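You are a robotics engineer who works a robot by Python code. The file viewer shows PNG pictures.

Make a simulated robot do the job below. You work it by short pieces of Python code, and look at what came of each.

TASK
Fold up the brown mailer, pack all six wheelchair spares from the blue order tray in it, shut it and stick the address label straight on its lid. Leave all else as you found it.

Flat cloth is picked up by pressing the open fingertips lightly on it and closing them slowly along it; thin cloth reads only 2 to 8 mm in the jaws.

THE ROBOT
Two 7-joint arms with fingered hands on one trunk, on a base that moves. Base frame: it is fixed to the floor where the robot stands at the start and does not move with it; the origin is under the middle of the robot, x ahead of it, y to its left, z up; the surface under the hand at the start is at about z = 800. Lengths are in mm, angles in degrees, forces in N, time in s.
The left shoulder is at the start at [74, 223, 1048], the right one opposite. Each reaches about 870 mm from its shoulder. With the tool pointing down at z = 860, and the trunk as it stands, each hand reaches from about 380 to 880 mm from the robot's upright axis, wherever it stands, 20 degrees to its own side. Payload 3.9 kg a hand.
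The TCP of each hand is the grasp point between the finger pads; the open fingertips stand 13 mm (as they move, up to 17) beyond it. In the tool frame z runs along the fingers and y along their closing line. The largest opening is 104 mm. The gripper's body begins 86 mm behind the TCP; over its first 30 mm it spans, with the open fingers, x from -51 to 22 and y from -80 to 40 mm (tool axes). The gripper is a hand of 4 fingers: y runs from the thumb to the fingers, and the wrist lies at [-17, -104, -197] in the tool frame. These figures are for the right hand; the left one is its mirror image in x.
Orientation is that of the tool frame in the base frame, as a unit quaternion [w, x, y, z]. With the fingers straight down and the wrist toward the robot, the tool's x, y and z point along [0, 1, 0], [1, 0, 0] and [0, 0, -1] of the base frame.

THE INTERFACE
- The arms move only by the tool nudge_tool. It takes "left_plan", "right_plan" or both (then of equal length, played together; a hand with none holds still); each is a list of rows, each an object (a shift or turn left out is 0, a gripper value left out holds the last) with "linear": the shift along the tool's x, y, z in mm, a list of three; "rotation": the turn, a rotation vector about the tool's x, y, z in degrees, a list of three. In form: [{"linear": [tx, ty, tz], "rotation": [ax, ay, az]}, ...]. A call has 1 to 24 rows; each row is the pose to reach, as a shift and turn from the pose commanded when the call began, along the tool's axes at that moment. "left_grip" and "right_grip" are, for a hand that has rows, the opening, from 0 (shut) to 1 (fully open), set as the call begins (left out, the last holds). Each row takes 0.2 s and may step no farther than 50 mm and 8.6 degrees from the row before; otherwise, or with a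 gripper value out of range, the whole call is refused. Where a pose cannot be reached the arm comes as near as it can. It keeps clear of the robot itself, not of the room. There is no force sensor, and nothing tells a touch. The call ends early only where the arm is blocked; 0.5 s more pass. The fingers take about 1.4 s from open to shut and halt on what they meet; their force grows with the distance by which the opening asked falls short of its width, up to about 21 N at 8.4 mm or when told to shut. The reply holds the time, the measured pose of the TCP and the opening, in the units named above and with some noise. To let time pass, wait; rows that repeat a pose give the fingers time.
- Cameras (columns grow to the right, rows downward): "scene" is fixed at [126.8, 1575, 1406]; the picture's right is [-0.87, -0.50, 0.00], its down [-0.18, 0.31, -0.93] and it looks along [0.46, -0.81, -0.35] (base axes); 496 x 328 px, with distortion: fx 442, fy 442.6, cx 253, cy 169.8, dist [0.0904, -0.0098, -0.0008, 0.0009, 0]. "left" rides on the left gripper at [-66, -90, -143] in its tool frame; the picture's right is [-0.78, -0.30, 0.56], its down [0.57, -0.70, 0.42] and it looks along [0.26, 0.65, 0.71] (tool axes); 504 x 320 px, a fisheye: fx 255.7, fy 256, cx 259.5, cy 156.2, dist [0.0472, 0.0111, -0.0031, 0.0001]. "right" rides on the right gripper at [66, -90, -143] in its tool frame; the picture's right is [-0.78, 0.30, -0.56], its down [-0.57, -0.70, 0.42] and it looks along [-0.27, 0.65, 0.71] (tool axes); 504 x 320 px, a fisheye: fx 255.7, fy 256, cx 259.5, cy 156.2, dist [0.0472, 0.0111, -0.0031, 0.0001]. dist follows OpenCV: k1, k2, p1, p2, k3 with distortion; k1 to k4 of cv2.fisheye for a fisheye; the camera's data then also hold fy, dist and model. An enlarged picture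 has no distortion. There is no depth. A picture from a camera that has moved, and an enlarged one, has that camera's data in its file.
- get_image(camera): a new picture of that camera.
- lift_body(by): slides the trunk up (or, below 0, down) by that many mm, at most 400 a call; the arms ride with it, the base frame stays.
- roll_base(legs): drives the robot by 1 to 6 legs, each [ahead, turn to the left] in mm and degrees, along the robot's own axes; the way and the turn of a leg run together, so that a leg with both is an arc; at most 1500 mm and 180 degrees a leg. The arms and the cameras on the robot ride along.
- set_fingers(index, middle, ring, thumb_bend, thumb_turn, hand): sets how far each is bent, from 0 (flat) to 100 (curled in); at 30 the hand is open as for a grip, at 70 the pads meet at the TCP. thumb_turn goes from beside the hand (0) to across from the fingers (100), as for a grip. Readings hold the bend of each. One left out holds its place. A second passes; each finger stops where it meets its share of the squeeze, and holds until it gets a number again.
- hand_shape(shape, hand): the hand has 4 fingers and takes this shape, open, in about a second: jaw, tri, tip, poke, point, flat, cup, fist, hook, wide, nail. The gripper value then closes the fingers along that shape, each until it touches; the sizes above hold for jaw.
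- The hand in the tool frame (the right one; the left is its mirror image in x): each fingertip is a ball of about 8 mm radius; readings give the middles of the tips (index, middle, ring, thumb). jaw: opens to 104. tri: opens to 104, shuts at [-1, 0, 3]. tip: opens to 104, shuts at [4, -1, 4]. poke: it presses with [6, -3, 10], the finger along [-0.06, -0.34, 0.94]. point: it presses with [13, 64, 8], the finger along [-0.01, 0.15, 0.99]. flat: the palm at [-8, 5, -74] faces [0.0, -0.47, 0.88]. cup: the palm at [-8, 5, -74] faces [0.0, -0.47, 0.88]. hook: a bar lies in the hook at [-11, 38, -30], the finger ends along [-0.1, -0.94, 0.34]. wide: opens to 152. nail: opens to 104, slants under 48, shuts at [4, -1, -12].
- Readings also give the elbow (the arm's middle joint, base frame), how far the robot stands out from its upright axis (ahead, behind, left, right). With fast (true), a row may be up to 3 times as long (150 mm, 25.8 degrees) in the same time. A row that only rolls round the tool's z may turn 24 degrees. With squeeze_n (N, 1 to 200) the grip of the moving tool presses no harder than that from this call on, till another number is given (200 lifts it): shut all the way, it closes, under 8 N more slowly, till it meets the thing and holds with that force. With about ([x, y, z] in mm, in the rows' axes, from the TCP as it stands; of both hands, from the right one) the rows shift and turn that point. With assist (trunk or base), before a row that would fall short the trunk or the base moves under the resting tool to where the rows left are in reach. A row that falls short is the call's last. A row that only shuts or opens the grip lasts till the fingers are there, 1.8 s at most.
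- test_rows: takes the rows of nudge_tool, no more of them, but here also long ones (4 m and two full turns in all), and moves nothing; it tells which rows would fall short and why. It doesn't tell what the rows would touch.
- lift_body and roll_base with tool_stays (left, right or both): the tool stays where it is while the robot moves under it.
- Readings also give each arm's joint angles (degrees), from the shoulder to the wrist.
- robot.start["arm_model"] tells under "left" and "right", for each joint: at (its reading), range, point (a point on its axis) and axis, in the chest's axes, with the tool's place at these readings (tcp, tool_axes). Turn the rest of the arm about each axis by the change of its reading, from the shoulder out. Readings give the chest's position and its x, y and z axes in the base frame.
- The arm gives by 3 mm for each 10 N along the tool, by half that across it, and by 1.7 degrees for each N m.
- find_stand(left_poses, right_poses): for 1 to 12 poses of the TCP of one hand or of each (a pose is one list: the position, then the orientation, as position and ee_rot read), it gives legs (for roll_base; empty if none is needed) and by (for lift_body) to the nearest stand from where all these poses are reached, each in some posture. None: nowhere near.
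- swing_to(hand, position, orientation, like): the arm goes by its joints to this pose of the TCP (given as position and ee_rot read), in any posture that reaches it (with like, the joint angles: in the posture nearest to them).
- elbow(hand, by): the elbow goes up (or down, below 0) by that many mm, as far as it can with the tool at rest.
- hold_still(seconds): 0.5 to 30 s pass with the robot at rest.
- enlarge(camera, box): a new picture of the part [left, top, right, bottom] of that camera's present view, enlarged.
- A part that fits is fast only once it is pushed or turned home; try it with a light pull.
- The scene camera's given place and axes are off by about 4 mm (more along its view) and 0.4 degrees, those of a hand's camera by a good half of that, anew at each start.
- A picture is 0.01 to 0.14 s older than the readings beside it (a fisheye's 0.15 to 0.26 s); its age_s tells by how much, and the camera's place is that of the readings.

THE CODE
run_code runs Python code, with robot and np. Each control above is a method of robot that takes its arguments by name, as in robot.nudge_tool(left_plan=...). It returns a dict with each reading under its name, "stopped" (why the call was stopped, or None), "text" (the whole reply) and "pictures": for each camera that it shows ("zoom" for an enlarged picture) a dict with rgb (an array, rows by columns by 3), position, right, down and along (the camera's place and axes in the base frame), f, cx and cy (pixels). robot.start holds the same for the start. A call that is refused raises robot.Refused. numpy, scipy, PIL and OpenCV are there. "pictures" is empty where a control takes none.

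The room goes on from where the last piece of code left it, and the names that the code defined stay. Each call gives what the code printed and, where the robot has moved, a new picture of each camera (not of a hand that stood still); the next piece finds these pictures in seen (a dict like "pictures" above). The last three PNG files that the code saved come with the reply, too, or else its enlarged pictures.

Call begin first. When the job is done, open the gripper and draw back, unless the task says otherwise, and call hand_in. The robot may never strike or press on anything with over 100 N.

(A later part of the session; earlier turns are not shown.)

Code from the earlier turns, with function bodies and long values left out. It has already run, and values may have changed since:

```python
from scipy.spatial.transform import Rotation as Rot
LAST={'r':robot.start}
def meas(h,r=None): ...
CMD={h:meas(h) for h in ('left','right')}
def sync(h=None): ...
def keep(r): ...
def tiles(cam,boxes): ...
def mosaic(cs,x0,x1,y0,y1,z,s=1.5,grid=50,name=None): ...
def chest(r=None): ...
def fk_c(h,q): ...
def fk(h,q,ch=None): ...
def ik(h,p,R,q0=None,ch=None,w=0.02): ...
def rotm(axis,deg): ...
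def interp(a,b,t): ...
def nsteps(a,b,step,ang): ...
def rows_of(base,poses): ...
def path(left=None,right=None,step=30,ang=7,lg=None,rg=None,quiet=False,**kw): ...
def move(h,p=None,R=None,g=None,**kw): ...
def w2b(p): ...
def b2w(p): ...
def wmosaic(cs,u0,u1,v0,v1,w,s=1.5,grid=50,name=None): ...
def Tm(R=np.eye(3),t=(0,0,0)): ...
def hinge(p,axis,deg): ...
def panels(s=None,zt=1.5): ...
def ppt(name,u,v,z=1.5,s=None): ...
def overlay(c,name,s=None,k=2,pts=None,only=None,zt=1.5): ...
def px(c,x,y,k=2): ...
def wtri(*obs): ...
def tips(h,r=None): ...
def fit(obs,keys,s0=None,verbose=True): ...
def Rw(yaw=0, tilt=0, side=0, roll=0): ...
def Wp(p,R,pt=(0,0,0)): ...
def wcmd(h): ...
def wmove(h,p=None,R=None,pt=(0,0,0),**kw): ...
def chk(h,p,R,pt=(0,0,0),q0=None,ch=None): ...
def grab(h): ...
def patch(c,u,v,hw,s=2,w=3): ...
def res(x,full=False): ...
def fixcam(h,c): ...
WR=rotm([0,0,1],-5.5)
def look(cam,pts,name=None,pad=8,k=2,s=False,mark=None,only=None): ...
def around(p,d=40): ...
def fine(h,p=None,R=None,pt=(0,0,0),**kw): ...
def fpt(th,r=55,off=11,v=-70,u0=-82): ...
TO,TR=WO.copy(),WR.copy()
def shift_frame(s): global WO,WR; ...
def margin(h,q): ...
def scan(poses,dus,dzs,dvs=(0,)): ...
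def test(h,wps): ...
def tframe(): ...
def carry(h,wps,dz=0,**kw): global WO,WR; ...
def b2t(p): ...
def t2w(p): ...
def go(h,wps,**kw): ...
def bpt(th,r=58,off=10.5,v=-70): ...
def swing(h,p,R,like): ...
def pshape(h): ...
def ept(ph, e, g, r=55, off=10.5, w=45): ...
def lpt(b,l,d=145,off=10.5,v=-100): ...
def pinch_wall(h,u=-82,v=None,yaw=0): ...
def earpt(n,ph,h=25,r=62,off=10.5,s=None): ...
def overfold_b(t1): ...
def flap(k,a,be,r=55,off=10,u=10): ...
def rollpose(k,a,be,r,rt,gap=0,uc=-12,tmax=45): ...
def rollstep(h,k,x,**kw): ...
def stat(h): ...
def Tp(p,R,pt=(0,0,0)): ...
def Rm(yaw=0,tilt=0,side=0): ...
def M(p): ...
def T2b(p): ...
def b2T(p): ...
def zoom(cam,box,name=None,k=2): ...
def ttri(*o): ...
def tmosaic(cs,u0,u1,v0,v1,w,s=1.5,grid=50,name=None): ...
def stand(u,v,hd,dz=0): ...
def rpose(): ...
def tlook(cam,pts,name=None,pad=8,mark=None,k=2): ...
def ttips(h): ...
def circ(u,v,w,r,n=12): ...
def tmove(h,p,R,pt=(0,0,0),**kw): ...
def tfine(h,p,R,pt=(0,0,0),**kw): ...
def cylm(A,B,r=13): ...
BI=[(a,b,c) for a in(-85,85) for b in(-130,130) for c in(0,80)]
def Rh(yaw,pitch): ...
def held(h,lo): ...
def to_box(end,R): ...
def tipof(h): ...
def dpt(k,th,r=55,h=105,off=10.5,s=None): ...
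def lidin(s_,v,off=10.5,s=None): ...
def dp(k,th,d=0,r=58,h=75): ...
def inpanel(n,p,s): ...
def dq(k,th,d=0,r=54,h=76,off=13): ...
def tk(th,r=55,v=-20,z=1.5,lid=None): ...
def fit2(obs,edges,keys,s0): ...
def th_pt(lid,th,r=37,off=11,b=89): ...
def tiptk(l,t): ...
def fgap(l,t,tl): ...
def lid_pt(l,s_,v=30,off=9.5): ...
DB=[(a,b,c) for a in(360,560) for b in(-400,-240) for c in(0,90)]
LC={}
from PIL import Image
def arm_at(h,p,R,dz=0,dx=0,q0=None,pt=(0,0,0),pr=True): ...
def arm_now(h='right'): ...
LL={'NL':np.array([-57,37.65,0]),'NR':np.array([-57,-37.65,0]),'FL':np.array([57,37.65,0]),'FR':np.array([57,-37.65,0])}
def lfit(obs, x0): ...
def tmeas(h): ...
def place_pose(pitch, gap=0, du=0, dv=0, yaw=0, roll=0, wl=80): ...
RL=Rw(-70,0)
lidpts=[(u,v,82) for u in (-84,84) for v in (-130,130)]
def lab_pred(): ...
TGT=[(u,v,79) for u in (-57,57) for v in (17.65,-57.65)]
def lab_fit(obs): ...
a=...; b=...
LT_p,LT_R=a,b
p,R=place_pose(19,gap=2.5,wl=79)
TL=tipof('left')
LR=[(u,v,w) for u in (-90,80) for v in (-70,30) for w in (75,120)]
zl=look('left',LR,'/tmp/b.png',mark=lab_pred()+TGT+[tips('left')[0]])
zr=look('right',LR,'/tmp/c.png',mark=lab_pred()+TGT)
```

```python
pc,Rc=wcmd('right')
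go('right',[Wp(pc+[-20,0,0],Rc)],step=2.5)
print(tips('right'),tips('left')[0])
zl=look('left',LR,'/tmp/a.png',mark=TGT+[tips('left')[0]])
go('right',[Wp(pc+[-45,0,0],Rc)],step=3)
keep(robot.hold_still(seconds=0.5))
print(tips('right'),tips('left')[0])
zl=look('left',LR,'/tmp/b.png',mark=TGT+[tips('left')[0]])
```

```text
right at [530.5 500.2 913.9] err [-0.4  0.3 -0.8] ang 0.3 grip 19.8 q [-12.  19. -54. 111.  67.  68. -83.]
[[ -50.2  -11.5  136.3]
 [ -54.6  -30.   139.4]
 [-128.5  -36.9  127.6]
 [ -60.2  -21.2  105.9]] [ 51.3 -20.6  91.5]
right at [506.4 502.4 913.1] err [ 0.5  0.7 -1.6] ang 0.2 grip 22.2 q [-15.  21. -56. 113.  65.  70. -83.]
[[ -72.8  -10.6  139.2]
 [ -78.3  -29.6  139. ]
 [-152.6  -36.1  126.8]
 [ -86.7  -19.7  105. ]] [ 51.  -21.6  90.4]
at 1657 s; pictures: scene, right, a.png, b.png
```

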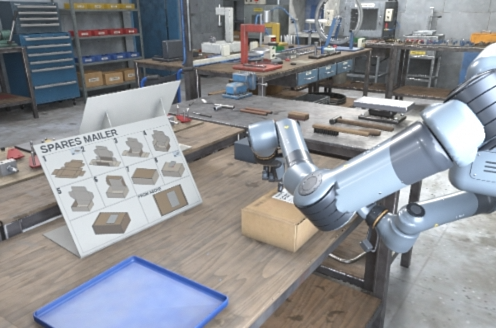

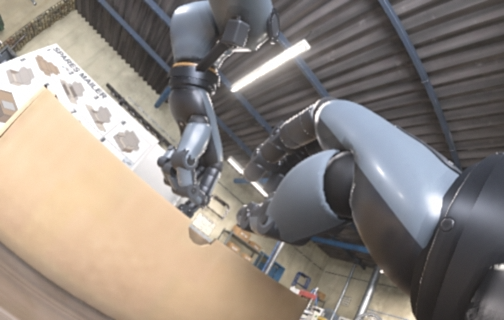

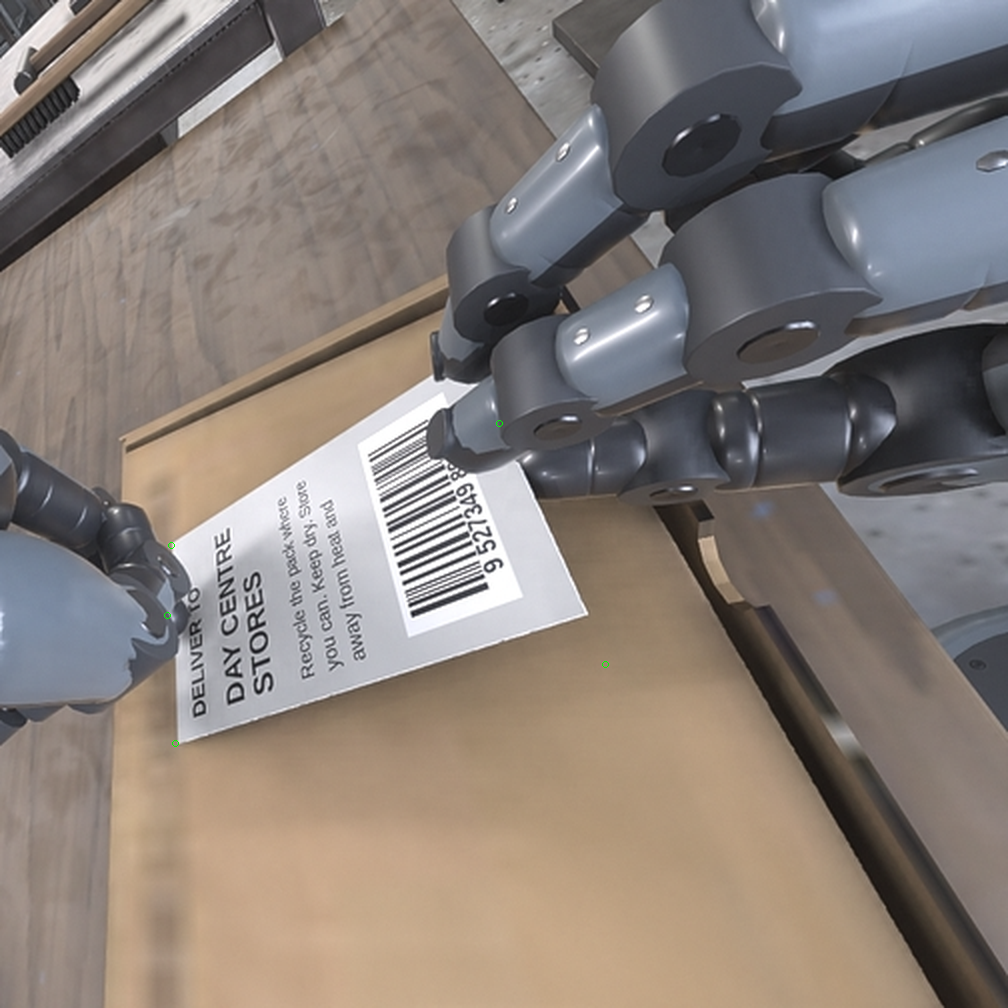

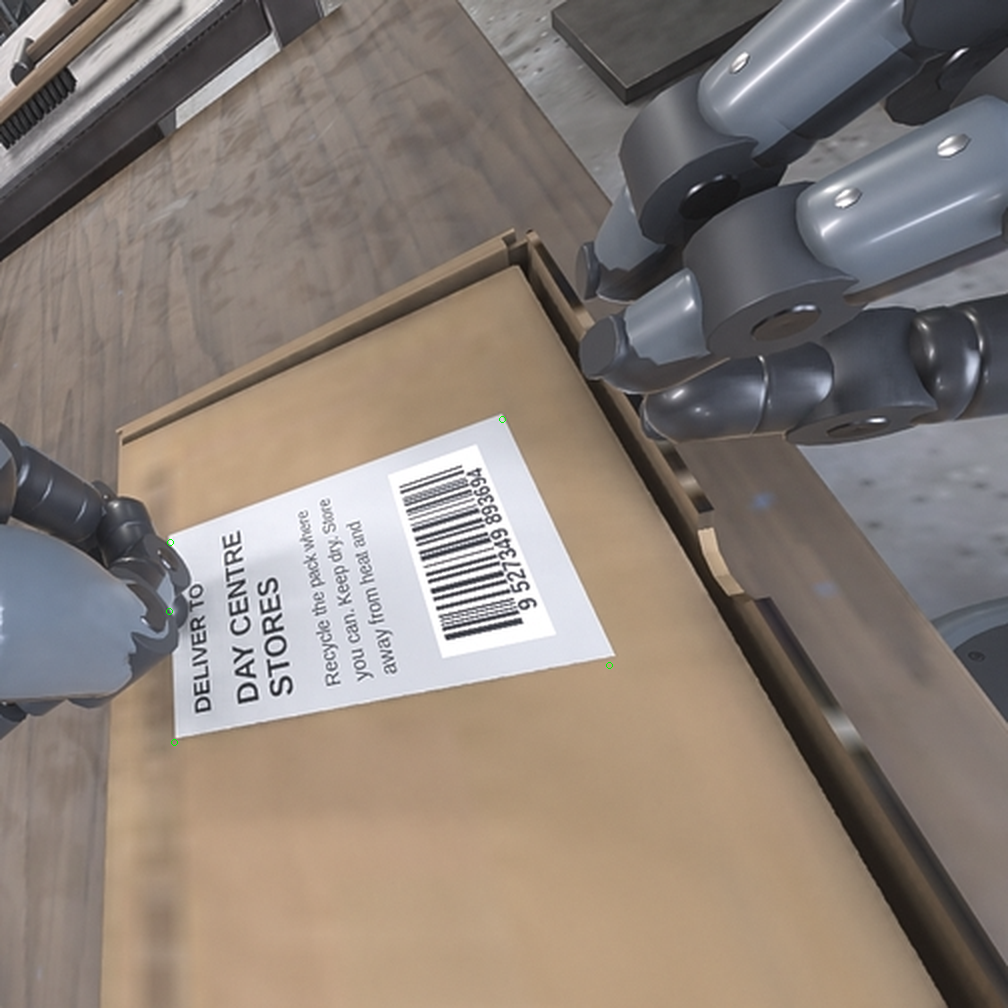

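```python
pc,Rc=wcmd('right')
go('right',[Wp(pc+[0,-10,70],Rc),Wp((-40,-200,220),Rw(10,55))],step=20,ang=5)
def press(u,v,depth=5.5,hold=0.6):
    w0=90+(u-51)*0.025
    go('left',[Wp((u,v,w0+10),RL,TL)],step=12,quiet=True)
    go('left',[Wp((u,v,w0+2),RL,TL),Wp((u,v,w0-depth),RL,TL)],step=3,quiet=True)
    keep(robot.hold_still(seconds=hold))
    pm=b2w(meas('left')[0]); pcmd=wcmd('left')[0]
    print((u,v),'tip',tips('left')[0],'give',(pm-pcmd).round(1),'bend',LAST['r']['left_bend'][0])
    go('left',[Wp((u,v,w0+10),RL,TL)],step=5,quiet=True)
go('left',[Wp((52,-20,100),RL,TL)],step=4)
for u in (45,22,0):
    press(u,-20)
zl=look('left',LR,'/tmp/a.png',mark=TGT+[tips('left')[0]])
zr=look('right',BI,'/tmp/b.png',mark=TGT+[tips('left')[0]])
```

```text
Traceback (most recent call last):
  File "code209", line 2, in <module>
    go('right',[Wp(pc+[0,-10,70],Rc),Wp((-40,-200,220),Rw(10,55))],step=20,ang=5)
    ~~^^^^^^^^^^^^^^^^^^^^^^^^^^^^^^^^^^^^^^^^^^^^^^^^^^^^^^^^^^^^^^^^^^^^^^^^^^^
  File "code38", line 4, in go
    if 'every row is in reach' not in r['text']: raise RuntimeError(r['text'])
                                                 ^^^^^^^^^^^^^^^^^^^^^^^^^^^^^
RuntimeError: right hand would fall short: row 2 (row 2: joint 4, 6 at its end (1 is at the shoulder); short by 78.0 mm and 12.0 degrees; another posture of the arm reaches the last pose; with assist the robot looks for a place from which the rows are in reach)
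right fingertips at the last pose, as now bent (base frame): [[560.0, 330.0, 1039.0], [560.0, 310.0, 1038.0], [490.0, 283.0, 1050.0], [538.0, 319.0, 1010.0]]
at 1657 s; pictures: scene
```

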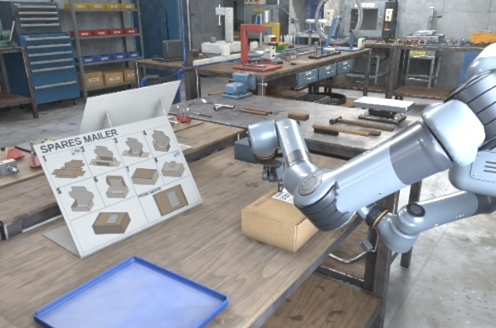

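```python
pc,Rc=wcmd('right')
wps=[Wp(pc+[0,-10,60],Rc),Wp(pc+[15,-130,75],Rc),Wp(pc+[110,-260,100],Rc)]
test('right',wps)
go('right',wps,step=20,ang=5); arm_now()
def press(u,v,depth=5.5,hold=0.6):
    w0=90+(u-51)*0.025
    go('left',[Wp((u,v,w0+10),RL,TL)],step=12,quiet=True)
    go('left',[Wp((u,v,w0+2),RL,TL),Wp((u,v,w0-depth),RL,TL)],step=3,quiet=True)
    keep(robot.hold_still(seconds=hold))
    pm=b2w(meas('left')[0]); pcmd=wcmd('left')[0]
    print((u,v),'tip',tips('left')[0],'give',(pm-pcmd).round(1),'bend',LAST['r']['left_bend'][0])
    go('left',[Wp((u,v,w0+10),RL,TL)],step=5,quiet=True)
go('left',[Wp((52,-20,100),RL,TL)],step=4)
for u in (45,22,0):
    press(u,-20)
zl=look('left',LR,'/tmp/a.png',mark=TGT+[tips('left')[0]])
```

```text
every row is in reach
right fingertips at the last pose, as now bent (base frame): [[612.0, 242.0, 1039.0], [605.0, 223.0, 1039.0], [530.0, 222.0, 1027.0], [598.0, 234.0, 1005.0]]
right at [ 598.2  235.6 1014. ] err [ 1.1  1.1 -0.7] ang 0.2 grip 22.2 q [-21.  49. -14. 128.  96.  48. -71.]
q [-21.  49. -14. 128.  96.  48. -71.] chest w 436 elbow [-463. -318.  249.] j6 [-158. -163.  164.] ax6 [ 0.3 -0.5 -0.8] j7 [-108. -170.  185.] ax7 [ 0.9 -0.1  0.4]
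left at [646.5 516.1 900.7] err [-1.2  1.4 -1.5] ang 0.4 grip 20.9 q [ 47.  23. -48.  88.  62. -64. -19.]
(45, -20) tip [ 46.3 -20.6  89.3] give [0.9 0.5 4.9] bend 59.0
(22, -20) tip [ 22.7 -20.4  88.4] give [0.1 0.3 4.7] bend 59.0
(0, -20) tip [ -0.5 -22.7  87.8] give [-1.2 -1.1  4.4] bend 59.0
at 1674 s; pictures: scene, right, left, a.png
```

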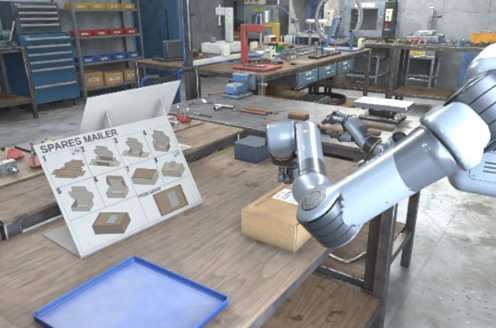

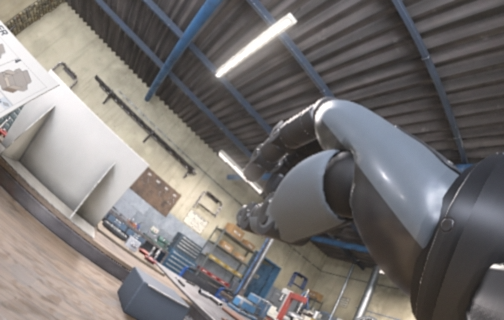

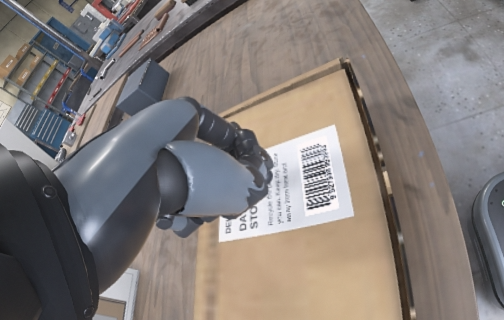

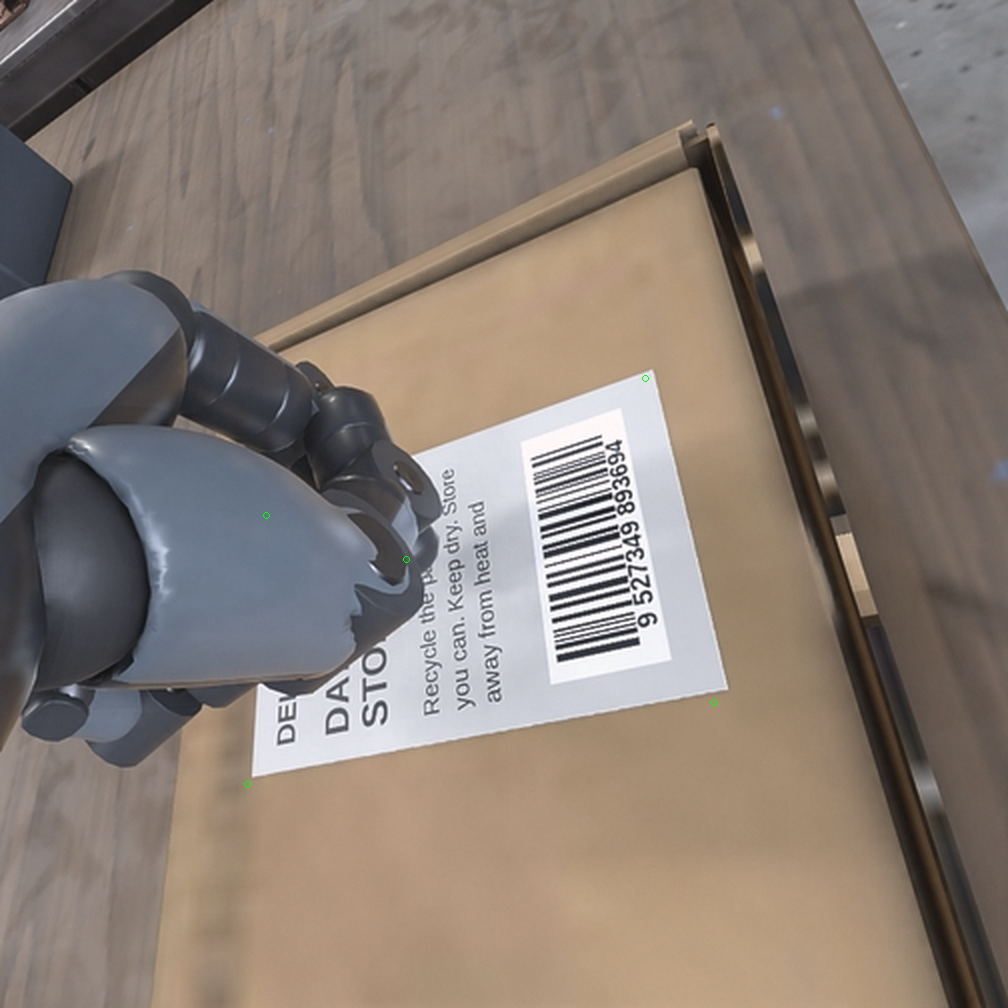

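```python
for u,v in [(-24,-21),(-47,-21),(-47,5),(-16,5),(15,5),(45,5),(45,-47),(15,-47),(-16,-47),(-47,-47)]:
    press(u,v)
go('left',[Wp((-20,-20,130),RL,TL),Wp((75,10,175),RL,TL)],step=15)
zl1=look('left',lidpts,'/tmp/a.png',mark=TGT)
```

```text
(-24, -21) tip [-25.2 -22.8  86.6] give [-1.  -0.3  5.3] bend 59.0
(-47, -21) tip [-46.7 -21.   86.5] give [-0.2  1.8  4.9] bend 58.0
(-47, 5) tip [-45.5   3.9  86.4] give [0.9 0.6 4.8] bend 59.0
(-16, 5) tip [-14.9   4.1  87.4] give [0.1 0.5 4.6] bend 59.0
(15, 5) tip [15.6  2.4 89.7] give [0.2 0.4 6. ] bend 58.0
(45, 5) tip [45.6  1.2 89.2] give [ 0.3 -0.1  6. ] bend 57.0
(45, -47) tip [ 47.1 -48.2  89. ] give [0.6 1.8 4.7] bend 58.0
(15, -47) tip [ 15.2 -49.3  88.5] give [-0.7  0.6  5.1] bend 58.0
(-16, -47) tip [-13.5 -49.2  87.2] give [1.5 0.8 4.4] bend 58.0
(-47, -47) tip [-45.4 -50.   87.8] give [-0.3  0.8  5.8] bend 57.0
left at [673.2 543.9 974.9] err [ 0.4  1.  -2.3] ang 0.5 grip 19.9 q [ 53.  27. -42.  88.  69. -72. -20.]
at 1721 s; pictures: scene, left, a.png
```

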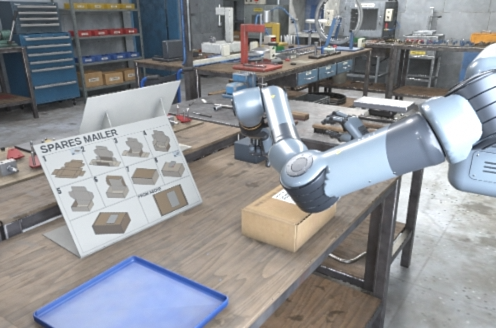

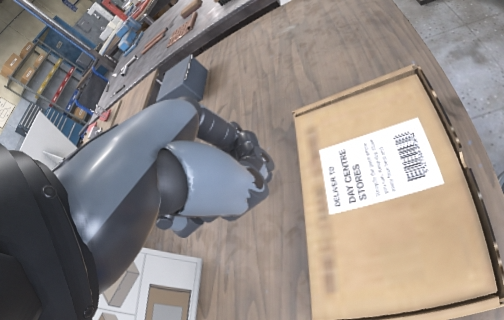

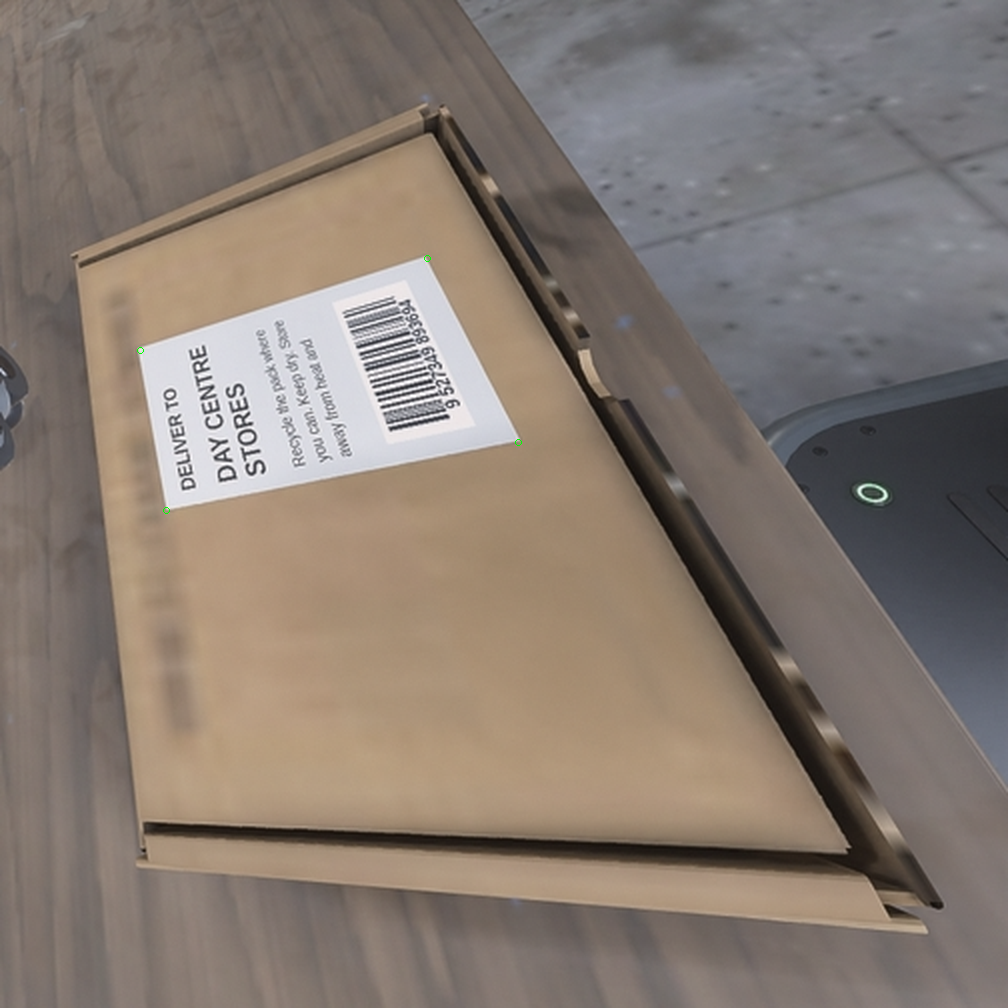

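```python
import cv2
def rel_label(z,lid,lab):
    # lid: FL,NL,NR,FR pixel (2x); homography onto the lid rectangle
    Hm=cv2.getPerspectiveTransform(np.float32(lid),np.float32([(80,118),(-79,118),(-79,-118),(80,-118)]))
    q=cv2.perspectiveTransform(np.float32([lab]),Hm)[0]; print(q.round(1),'centre',q.mean(0).round(1))
    FL,NL,NR,FR=q; a=[np.degrees(np.arctan2(*(FL-NL)[::-1])),np.degrees(np.arctan2(*(FR-NR)[::-1])),np.degrees(np.arctan2(-(NL-NR)[0],(NL-NR)[1])),np.degrees(np.arctan2(-(FL-FR)[0],(FL-FR)[1]))]; print('angles',np.round(a,1))
rel_label(zl1,[(144,822),(848,850),(431,133),(78,267)],[(167,510),(520,442),(427,257),(139,349)])
move('right',g=0.5,squeeze_n=200,quiet=True)
keep(robot.hand_shape(shape='poke',hand='right')); keep(robot.set_fingers(index=55,middle=100,ring=100,thumb_bend=100,hand='right')); keep(robot.hold_still(seconds=1.0))
TRt=tipof('right'); print(LAST['r']['right_fingertips'])
RR=Rw(15,15); c0,C0=chest()
wps=[Wp((60,-280,230),Rw(-5,40)),Wp((30,-200,190),RR,TRt),Wp((0,-103,130),RR,TRt),Wp((0,-103,82),RR,TRt)]
test('right',wps)
for q0 in (None,[20,30,-20,90,0,-60,20]):
    arm_at('right',(29,-3,90),RR,0,0,q0=q0,pt=TRt)
```

```text
[[ 55.3  17.3]
 [-58.8  16.2]
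 [-58.7 -60.4]
 [ 55.5 -58.4]] centre [ -1.7 -21.3]
angles [0.6 1.  0.1 0.2]
[[9.9, 35.7, 4.3], [-10.9, -6.8, -56.5], [-29.3, -9.8, -63.0], [13.0, 30.0, -32.1]]
every row is in reach
right fingertips at the last pose, as now bent (base frame): [[587.0, 413.0, 881.0], [535.0, 381.0, 927.0], [534.0, 362.0, 932.0], [572.0, 413.0, 914.0]]
dz 0 dx 0 q [ 106.   62. -145.  131.  162.   53.  -35.] err 8.1 9.0 elbow [-162. -242.  552.] j6 [-150. -114.  227.] ax6 [-0.  -0.8 -0.6] j7 [-107.  -96.  198.] ax7 [ 0.8  0.3 -0.5]
dz 0 dx 0 q [-14.  28. -24. 129.  -2. -55.  27.] err 0.0 0.0 elbow [-450. -226.  176.] j6 [-145.  -77.  248.] ax6 [ 0.5 -0.8  0.4] j7 [-103.  -66.  214.] ax7 [ 0.8  0.2 -0.6]
at 1726 s; pictures: scene
```

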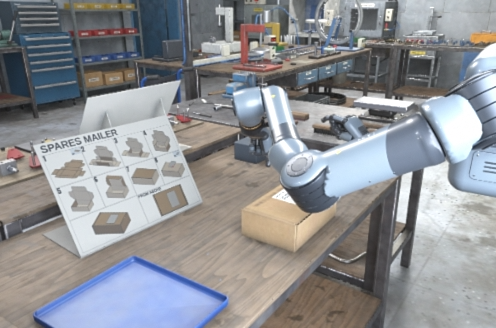

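```python
pc,Rc=wcmd('right')
go('right',[Wp((130,-340,290),Rw(-10,60))],step=25,ang=6)
q,e1,e2=ik('right',*Wp((120,-320,280),RR),q0=[0,40,-10,110,0,-60,20]); print(q.round(),e1,e2)
swing('right',*Wp((120,-320,280),RR),like=q)
TRt=tipof('right')
go('right',[Wp((20,-160,170),RR,TRt),Wp((0,-103,115),RR,TRt)],step=20)
arm_now(); print(tips('right'))
zl=look('left',lidpts,'/tmp/a.png',mark=TGT)
```

```text
right at [ 700.2  167.1 1087.9] err [ 0.3  0.  -1.8] ang 0.1 grip 21.0 q [ -3.  69.  -1. 118. 156.  39. -91.]
[ 18.  45.   9. 108.  49. -74.   2.] 0.004481604883894815 0.004467298513931719
right [14.3, 63.6, -0.3, 109.0, 59.1, -60.0, 12.7] [-345.3 -438.4  321.8]
right at [554.5 395.3 908.8] err [ 0.4 -1.  -0.8] ang 0.6 grip 20.9 q [-10.  39. -27. 132.   1. -56.  36.]
q [-10.  39. -27. 132.   1. -56.  36.] chest w 437 elbow [-423. -276.  205.] j6 [-141.  -82.  271.] ax6 [ 0.6 -0.7  0.5] j7 [-100.  -71.  238.] ax7 [ 0.8  0.2 -0.6]
[[   0.5 -104.   114.2]
 [ -49.3 -138.2  162. ]
 [ -49.  -157.1  167.7]
 [ -14.9 -104.5  147.8]]
at 1734 s; pictures: scene, right, a.png
```

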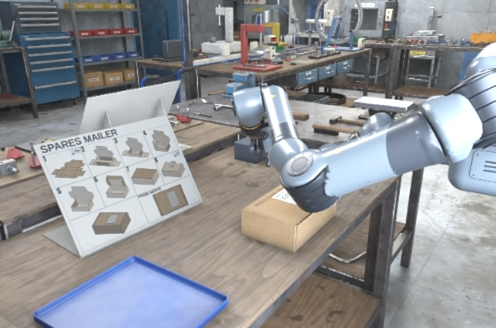

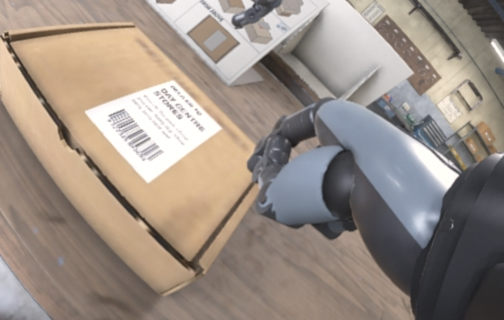

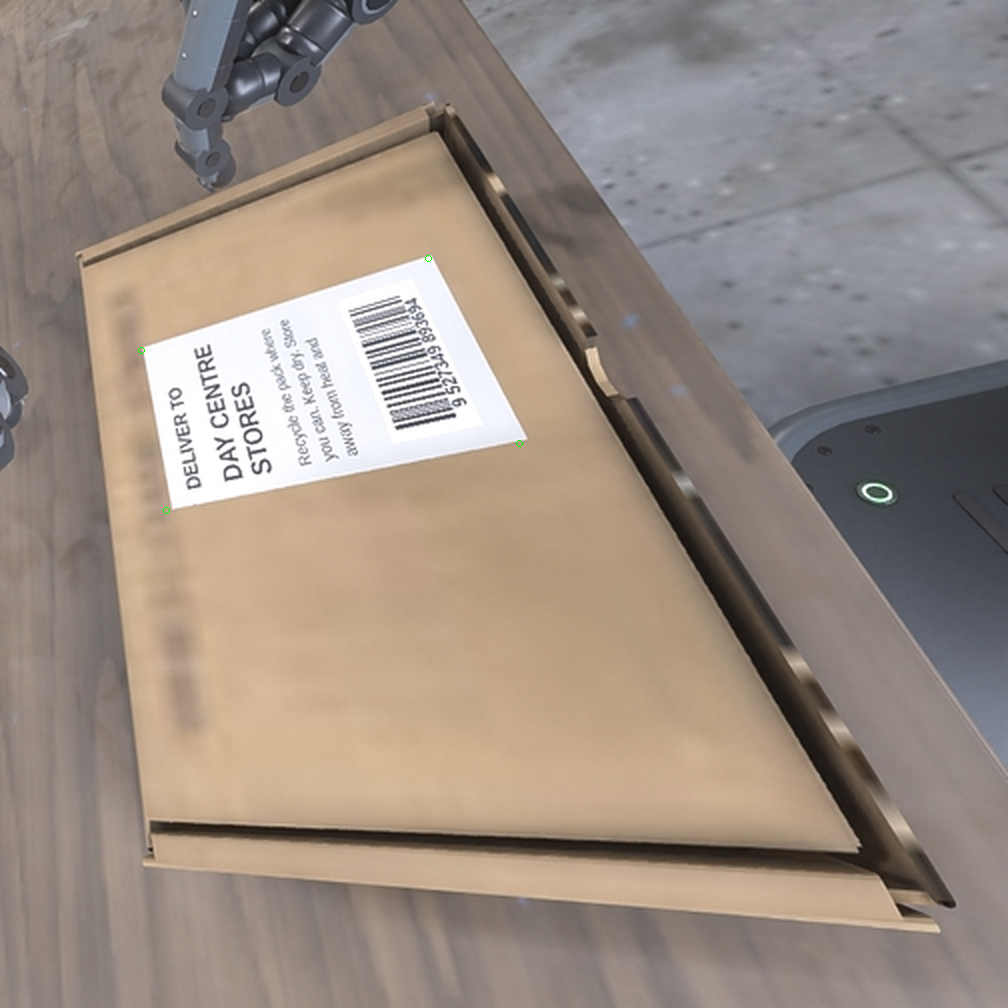

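```python
go('right',[Wp((0,-103,93),RR,TRt)],step=5,quiet=True)
go('right',[Wp((0,-103,82),RR,TRt)],step=2.5); print(tips('right')[0])
go('left',[Wp((20,-5,130),RL,TL),Wp((0,-10,100),RL,TL)],step=12,quiet=True)
LQ=[(u,v,79) for u in (-88,88) for v in (-75,130)]
za=look('right',LQ,'/tmp/a.png',mark=TGT)
go('left',[Wp((0,-10,91),RL,TL),Wp((0,-10,86.5),RL,TL)],step=2); keep(robot.hold_still(seconds=0.5)); print(tips('left')[0])
go('left',[Wp((0,2,86.5),RL,TL)],step=2); keep(robot.hold_still(seconds=0.5)); print(tips('left')[0])
go('left',[Wp((0,2,100),RL,TL)],step=4,quiet=True)
zb=look('right',LQ,'/tmp/b.png',mark=TGT)
```

```text
right at [553.8 397.  880. ] err [-0.3  0.7  3.4] ang 0.8 grip 21.0 q [-12.  37. -28. 128.  -3. -51.  36.]
[  -0.4 -102.3   85.8]
left at [595.4 529.  890.7] err [-1.2  0.7  2. ] ang 0.4 grip 19.7 q [ 40.  28. -50. 100.  58. -64. -13.]
[  0.3 -13.4  88. ]
left at [596.2 539.8 892.2] err [-1.2 -0.5  3.5] ang 0.5 grip 19.8 q [ 39.  30. -49. 101.  58. -64. -14.]
[-0.4 -4.7 89.1]
at 1746 s; pictures: scene, right, left, a.png, b.png
```

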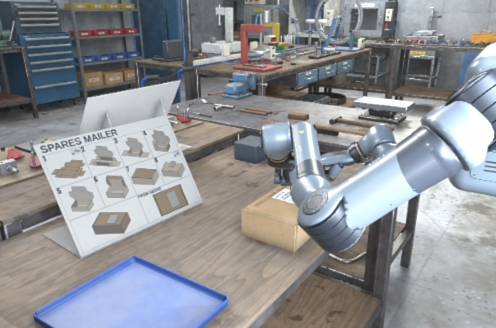

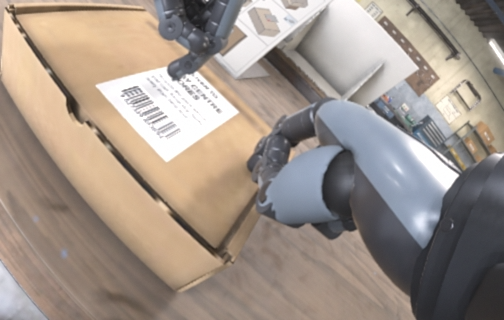

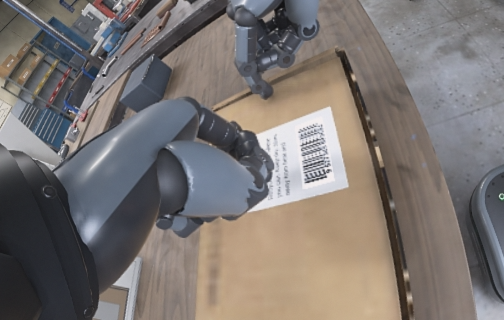

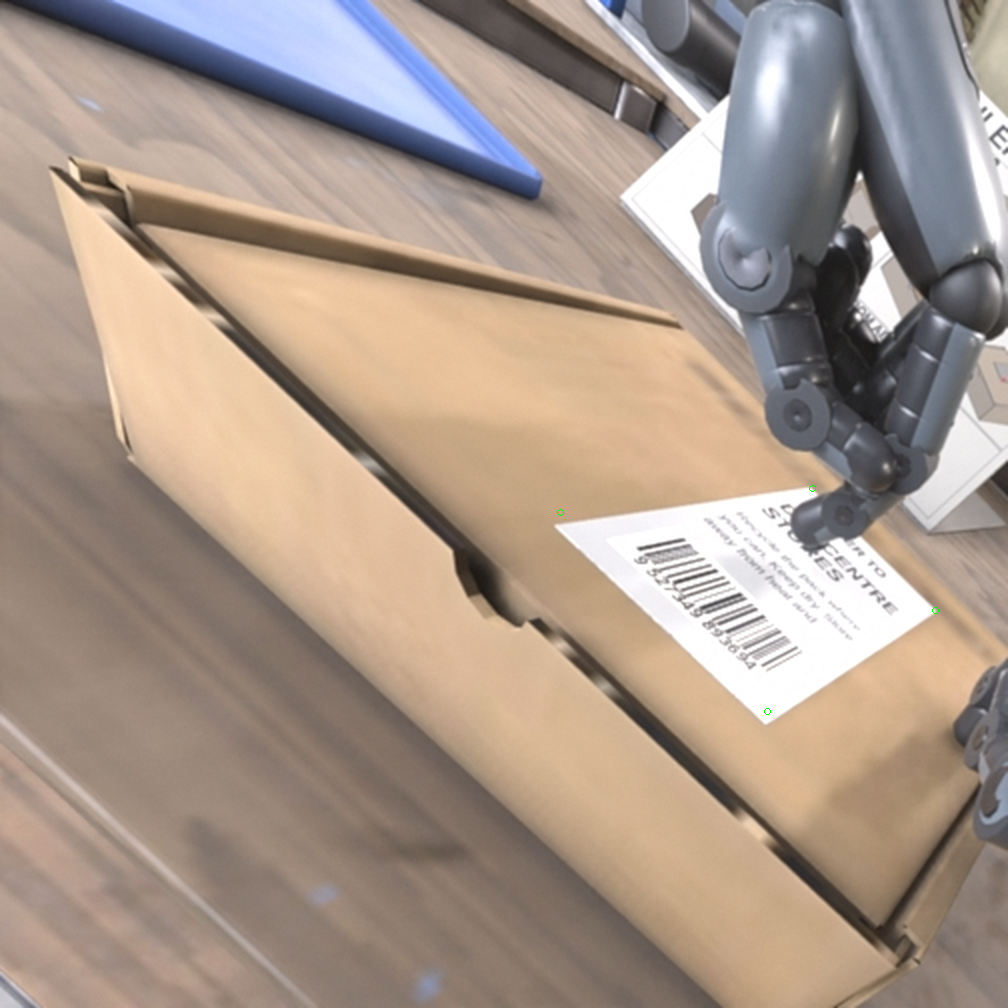

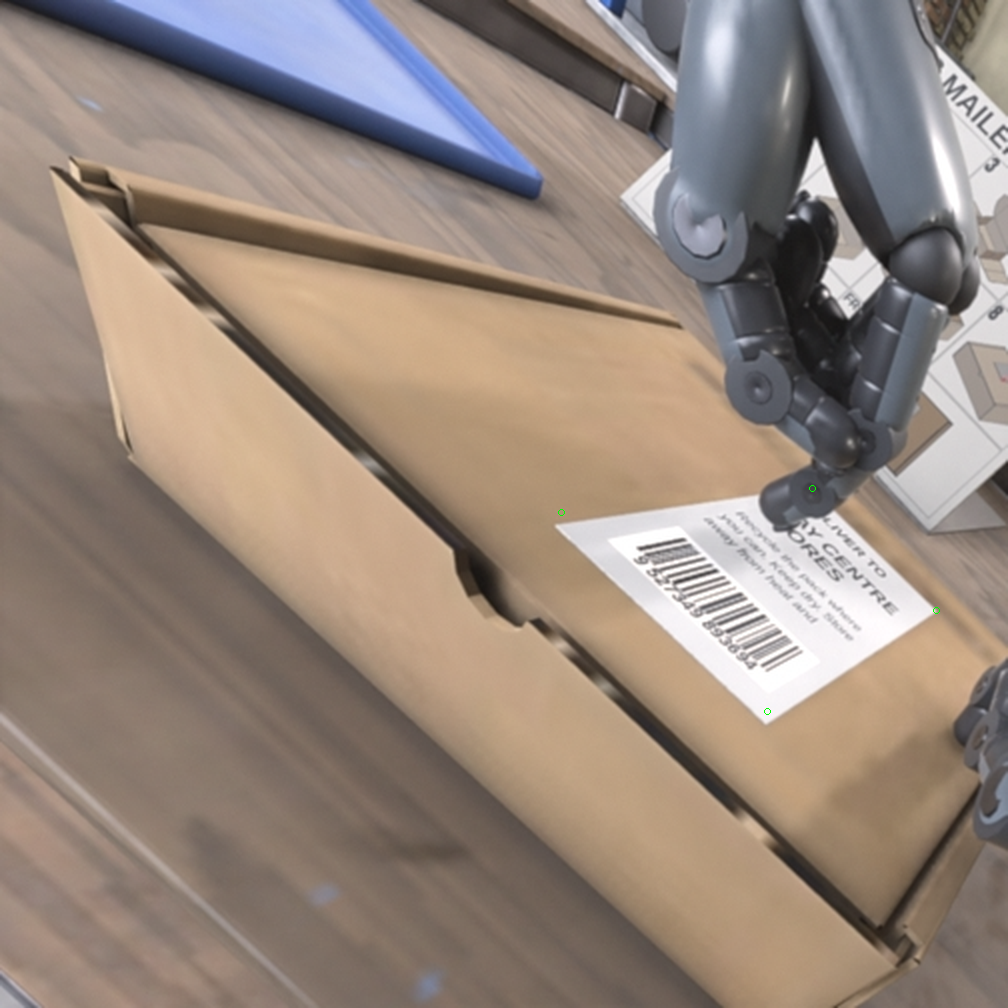

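```python
go('left',[Wp((10,10,130),RL,TL),Wp((80,90,200),RL,TL)],step=15,quiet=True)
go('right',[Wp((0,-103,100),RR,TRt)],step=4,quiet=True)
go('right',[Wp((20,-130,165),RR,TRt)],step=15,quiet=True)
keep(robot.hold_still(seconds=10))
zl=look('left',BI,'/tmp/a.png')
zr=look('right',BI,'/tmp/b.png')
```

```text
at 1762 s; pictures: scene, right, left, a.png, b.png
```

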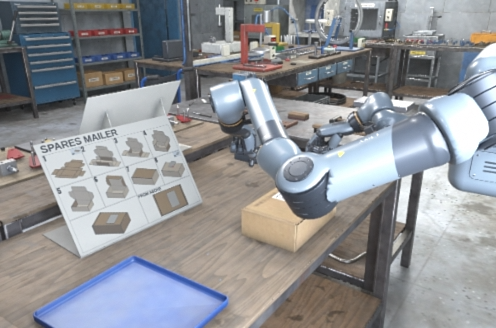

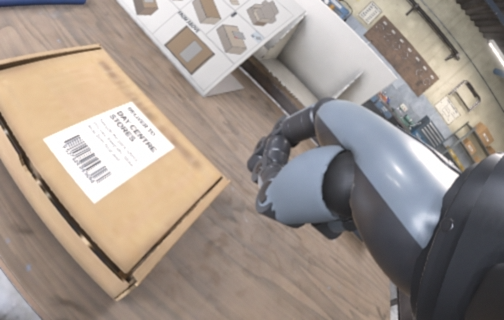

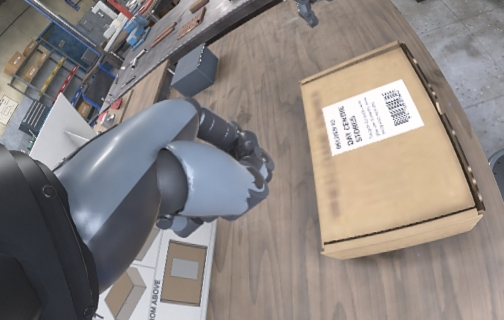

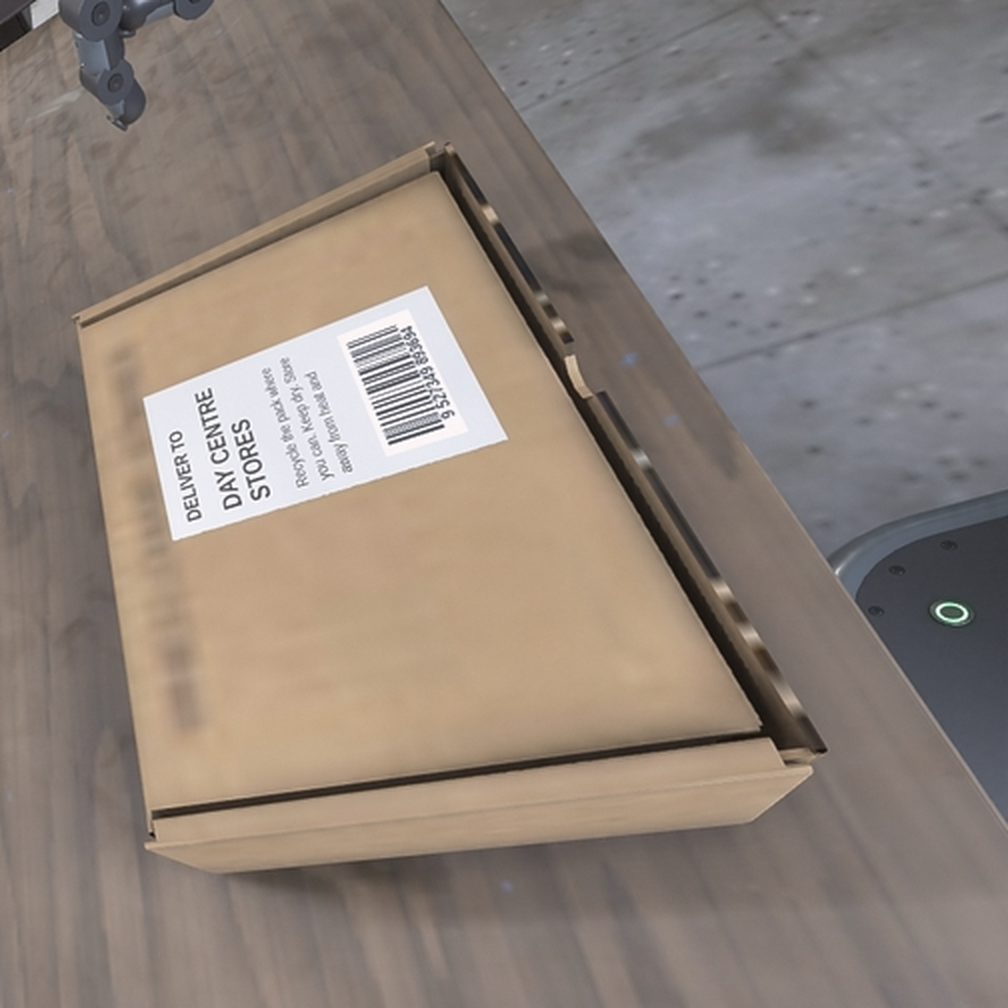

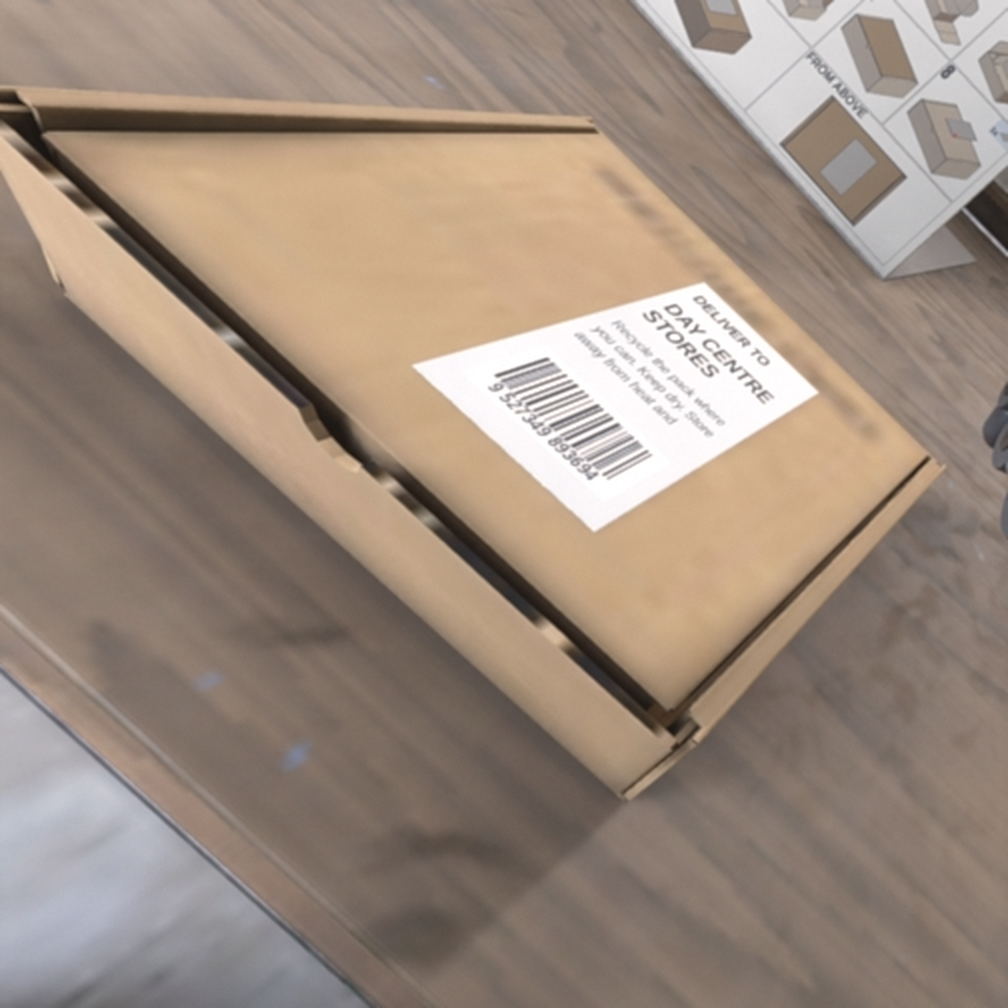

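```python
go('right',[Wp((0,-250,250),RR),Tp((20,-280,320),Rw(0,15))],step=25)
go('left',[Wp((40,200,270),Rw(-50,5)),Tp((-30,520,330),Rw(-10,10))],step=25)
for h in ('left','right'):
    keep(robot.hand_shape(shape='jaw',hand=h))
sync('left'); sync('right')
path(left=[CMD['left']],right=[CMD['right']],lg=1.0,rg=1.0,squeeze_n=200)
keep(robot.hold_still(seconds=3))
print(LAST['r']['left_grip_width'],LAST['r']['right_grip_width'])
a=robot.start['pictures']['scene']['rgb']; b=robot.get_image(camera='scene')['pictures']['scene']['rgb']
Image.fromarray(np.vstack([a,b])).resize((992,1312),Image.LANCZOS).save('/tmp/a.png')
zs=look('scene',BI,'/tmp/b.png')
zd=tlook('scene',DB,'/tmp/c.png',mark=[LC[k] for k in ('barL','barR','dispNL','dispNR')])
```

```text
right at [ 549.   141.5 1118.1] err [-0.1  3.7 -1.6] ang 0.5 grip 20.5 q [-14.  57.  30. 134.  52. -74.  25.]
left at [ 575.3  938.7 1128.4] err [-0.7 -0.2 -1.3] ang 0.4 grip 19.4 q [ -2.  63.  22. 131.  68. -76.  15.]
left at [ 575.4  938.6 1128.4] err [0. 0. 0.] ang 0.0 grip 96.1 q [ -2.  63.  22. 131.  68. -76.  15.]
right at [ 549.2  141.4 1117.9] err [0.  0.1 0.1] ang 0.1 grip 101.3 q [-14.  56.  30. 134.  51. -74.  25.]
96.1 99.9
at 1778 s; pictures: scene, right, left, a.png, b.png, c.png
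```

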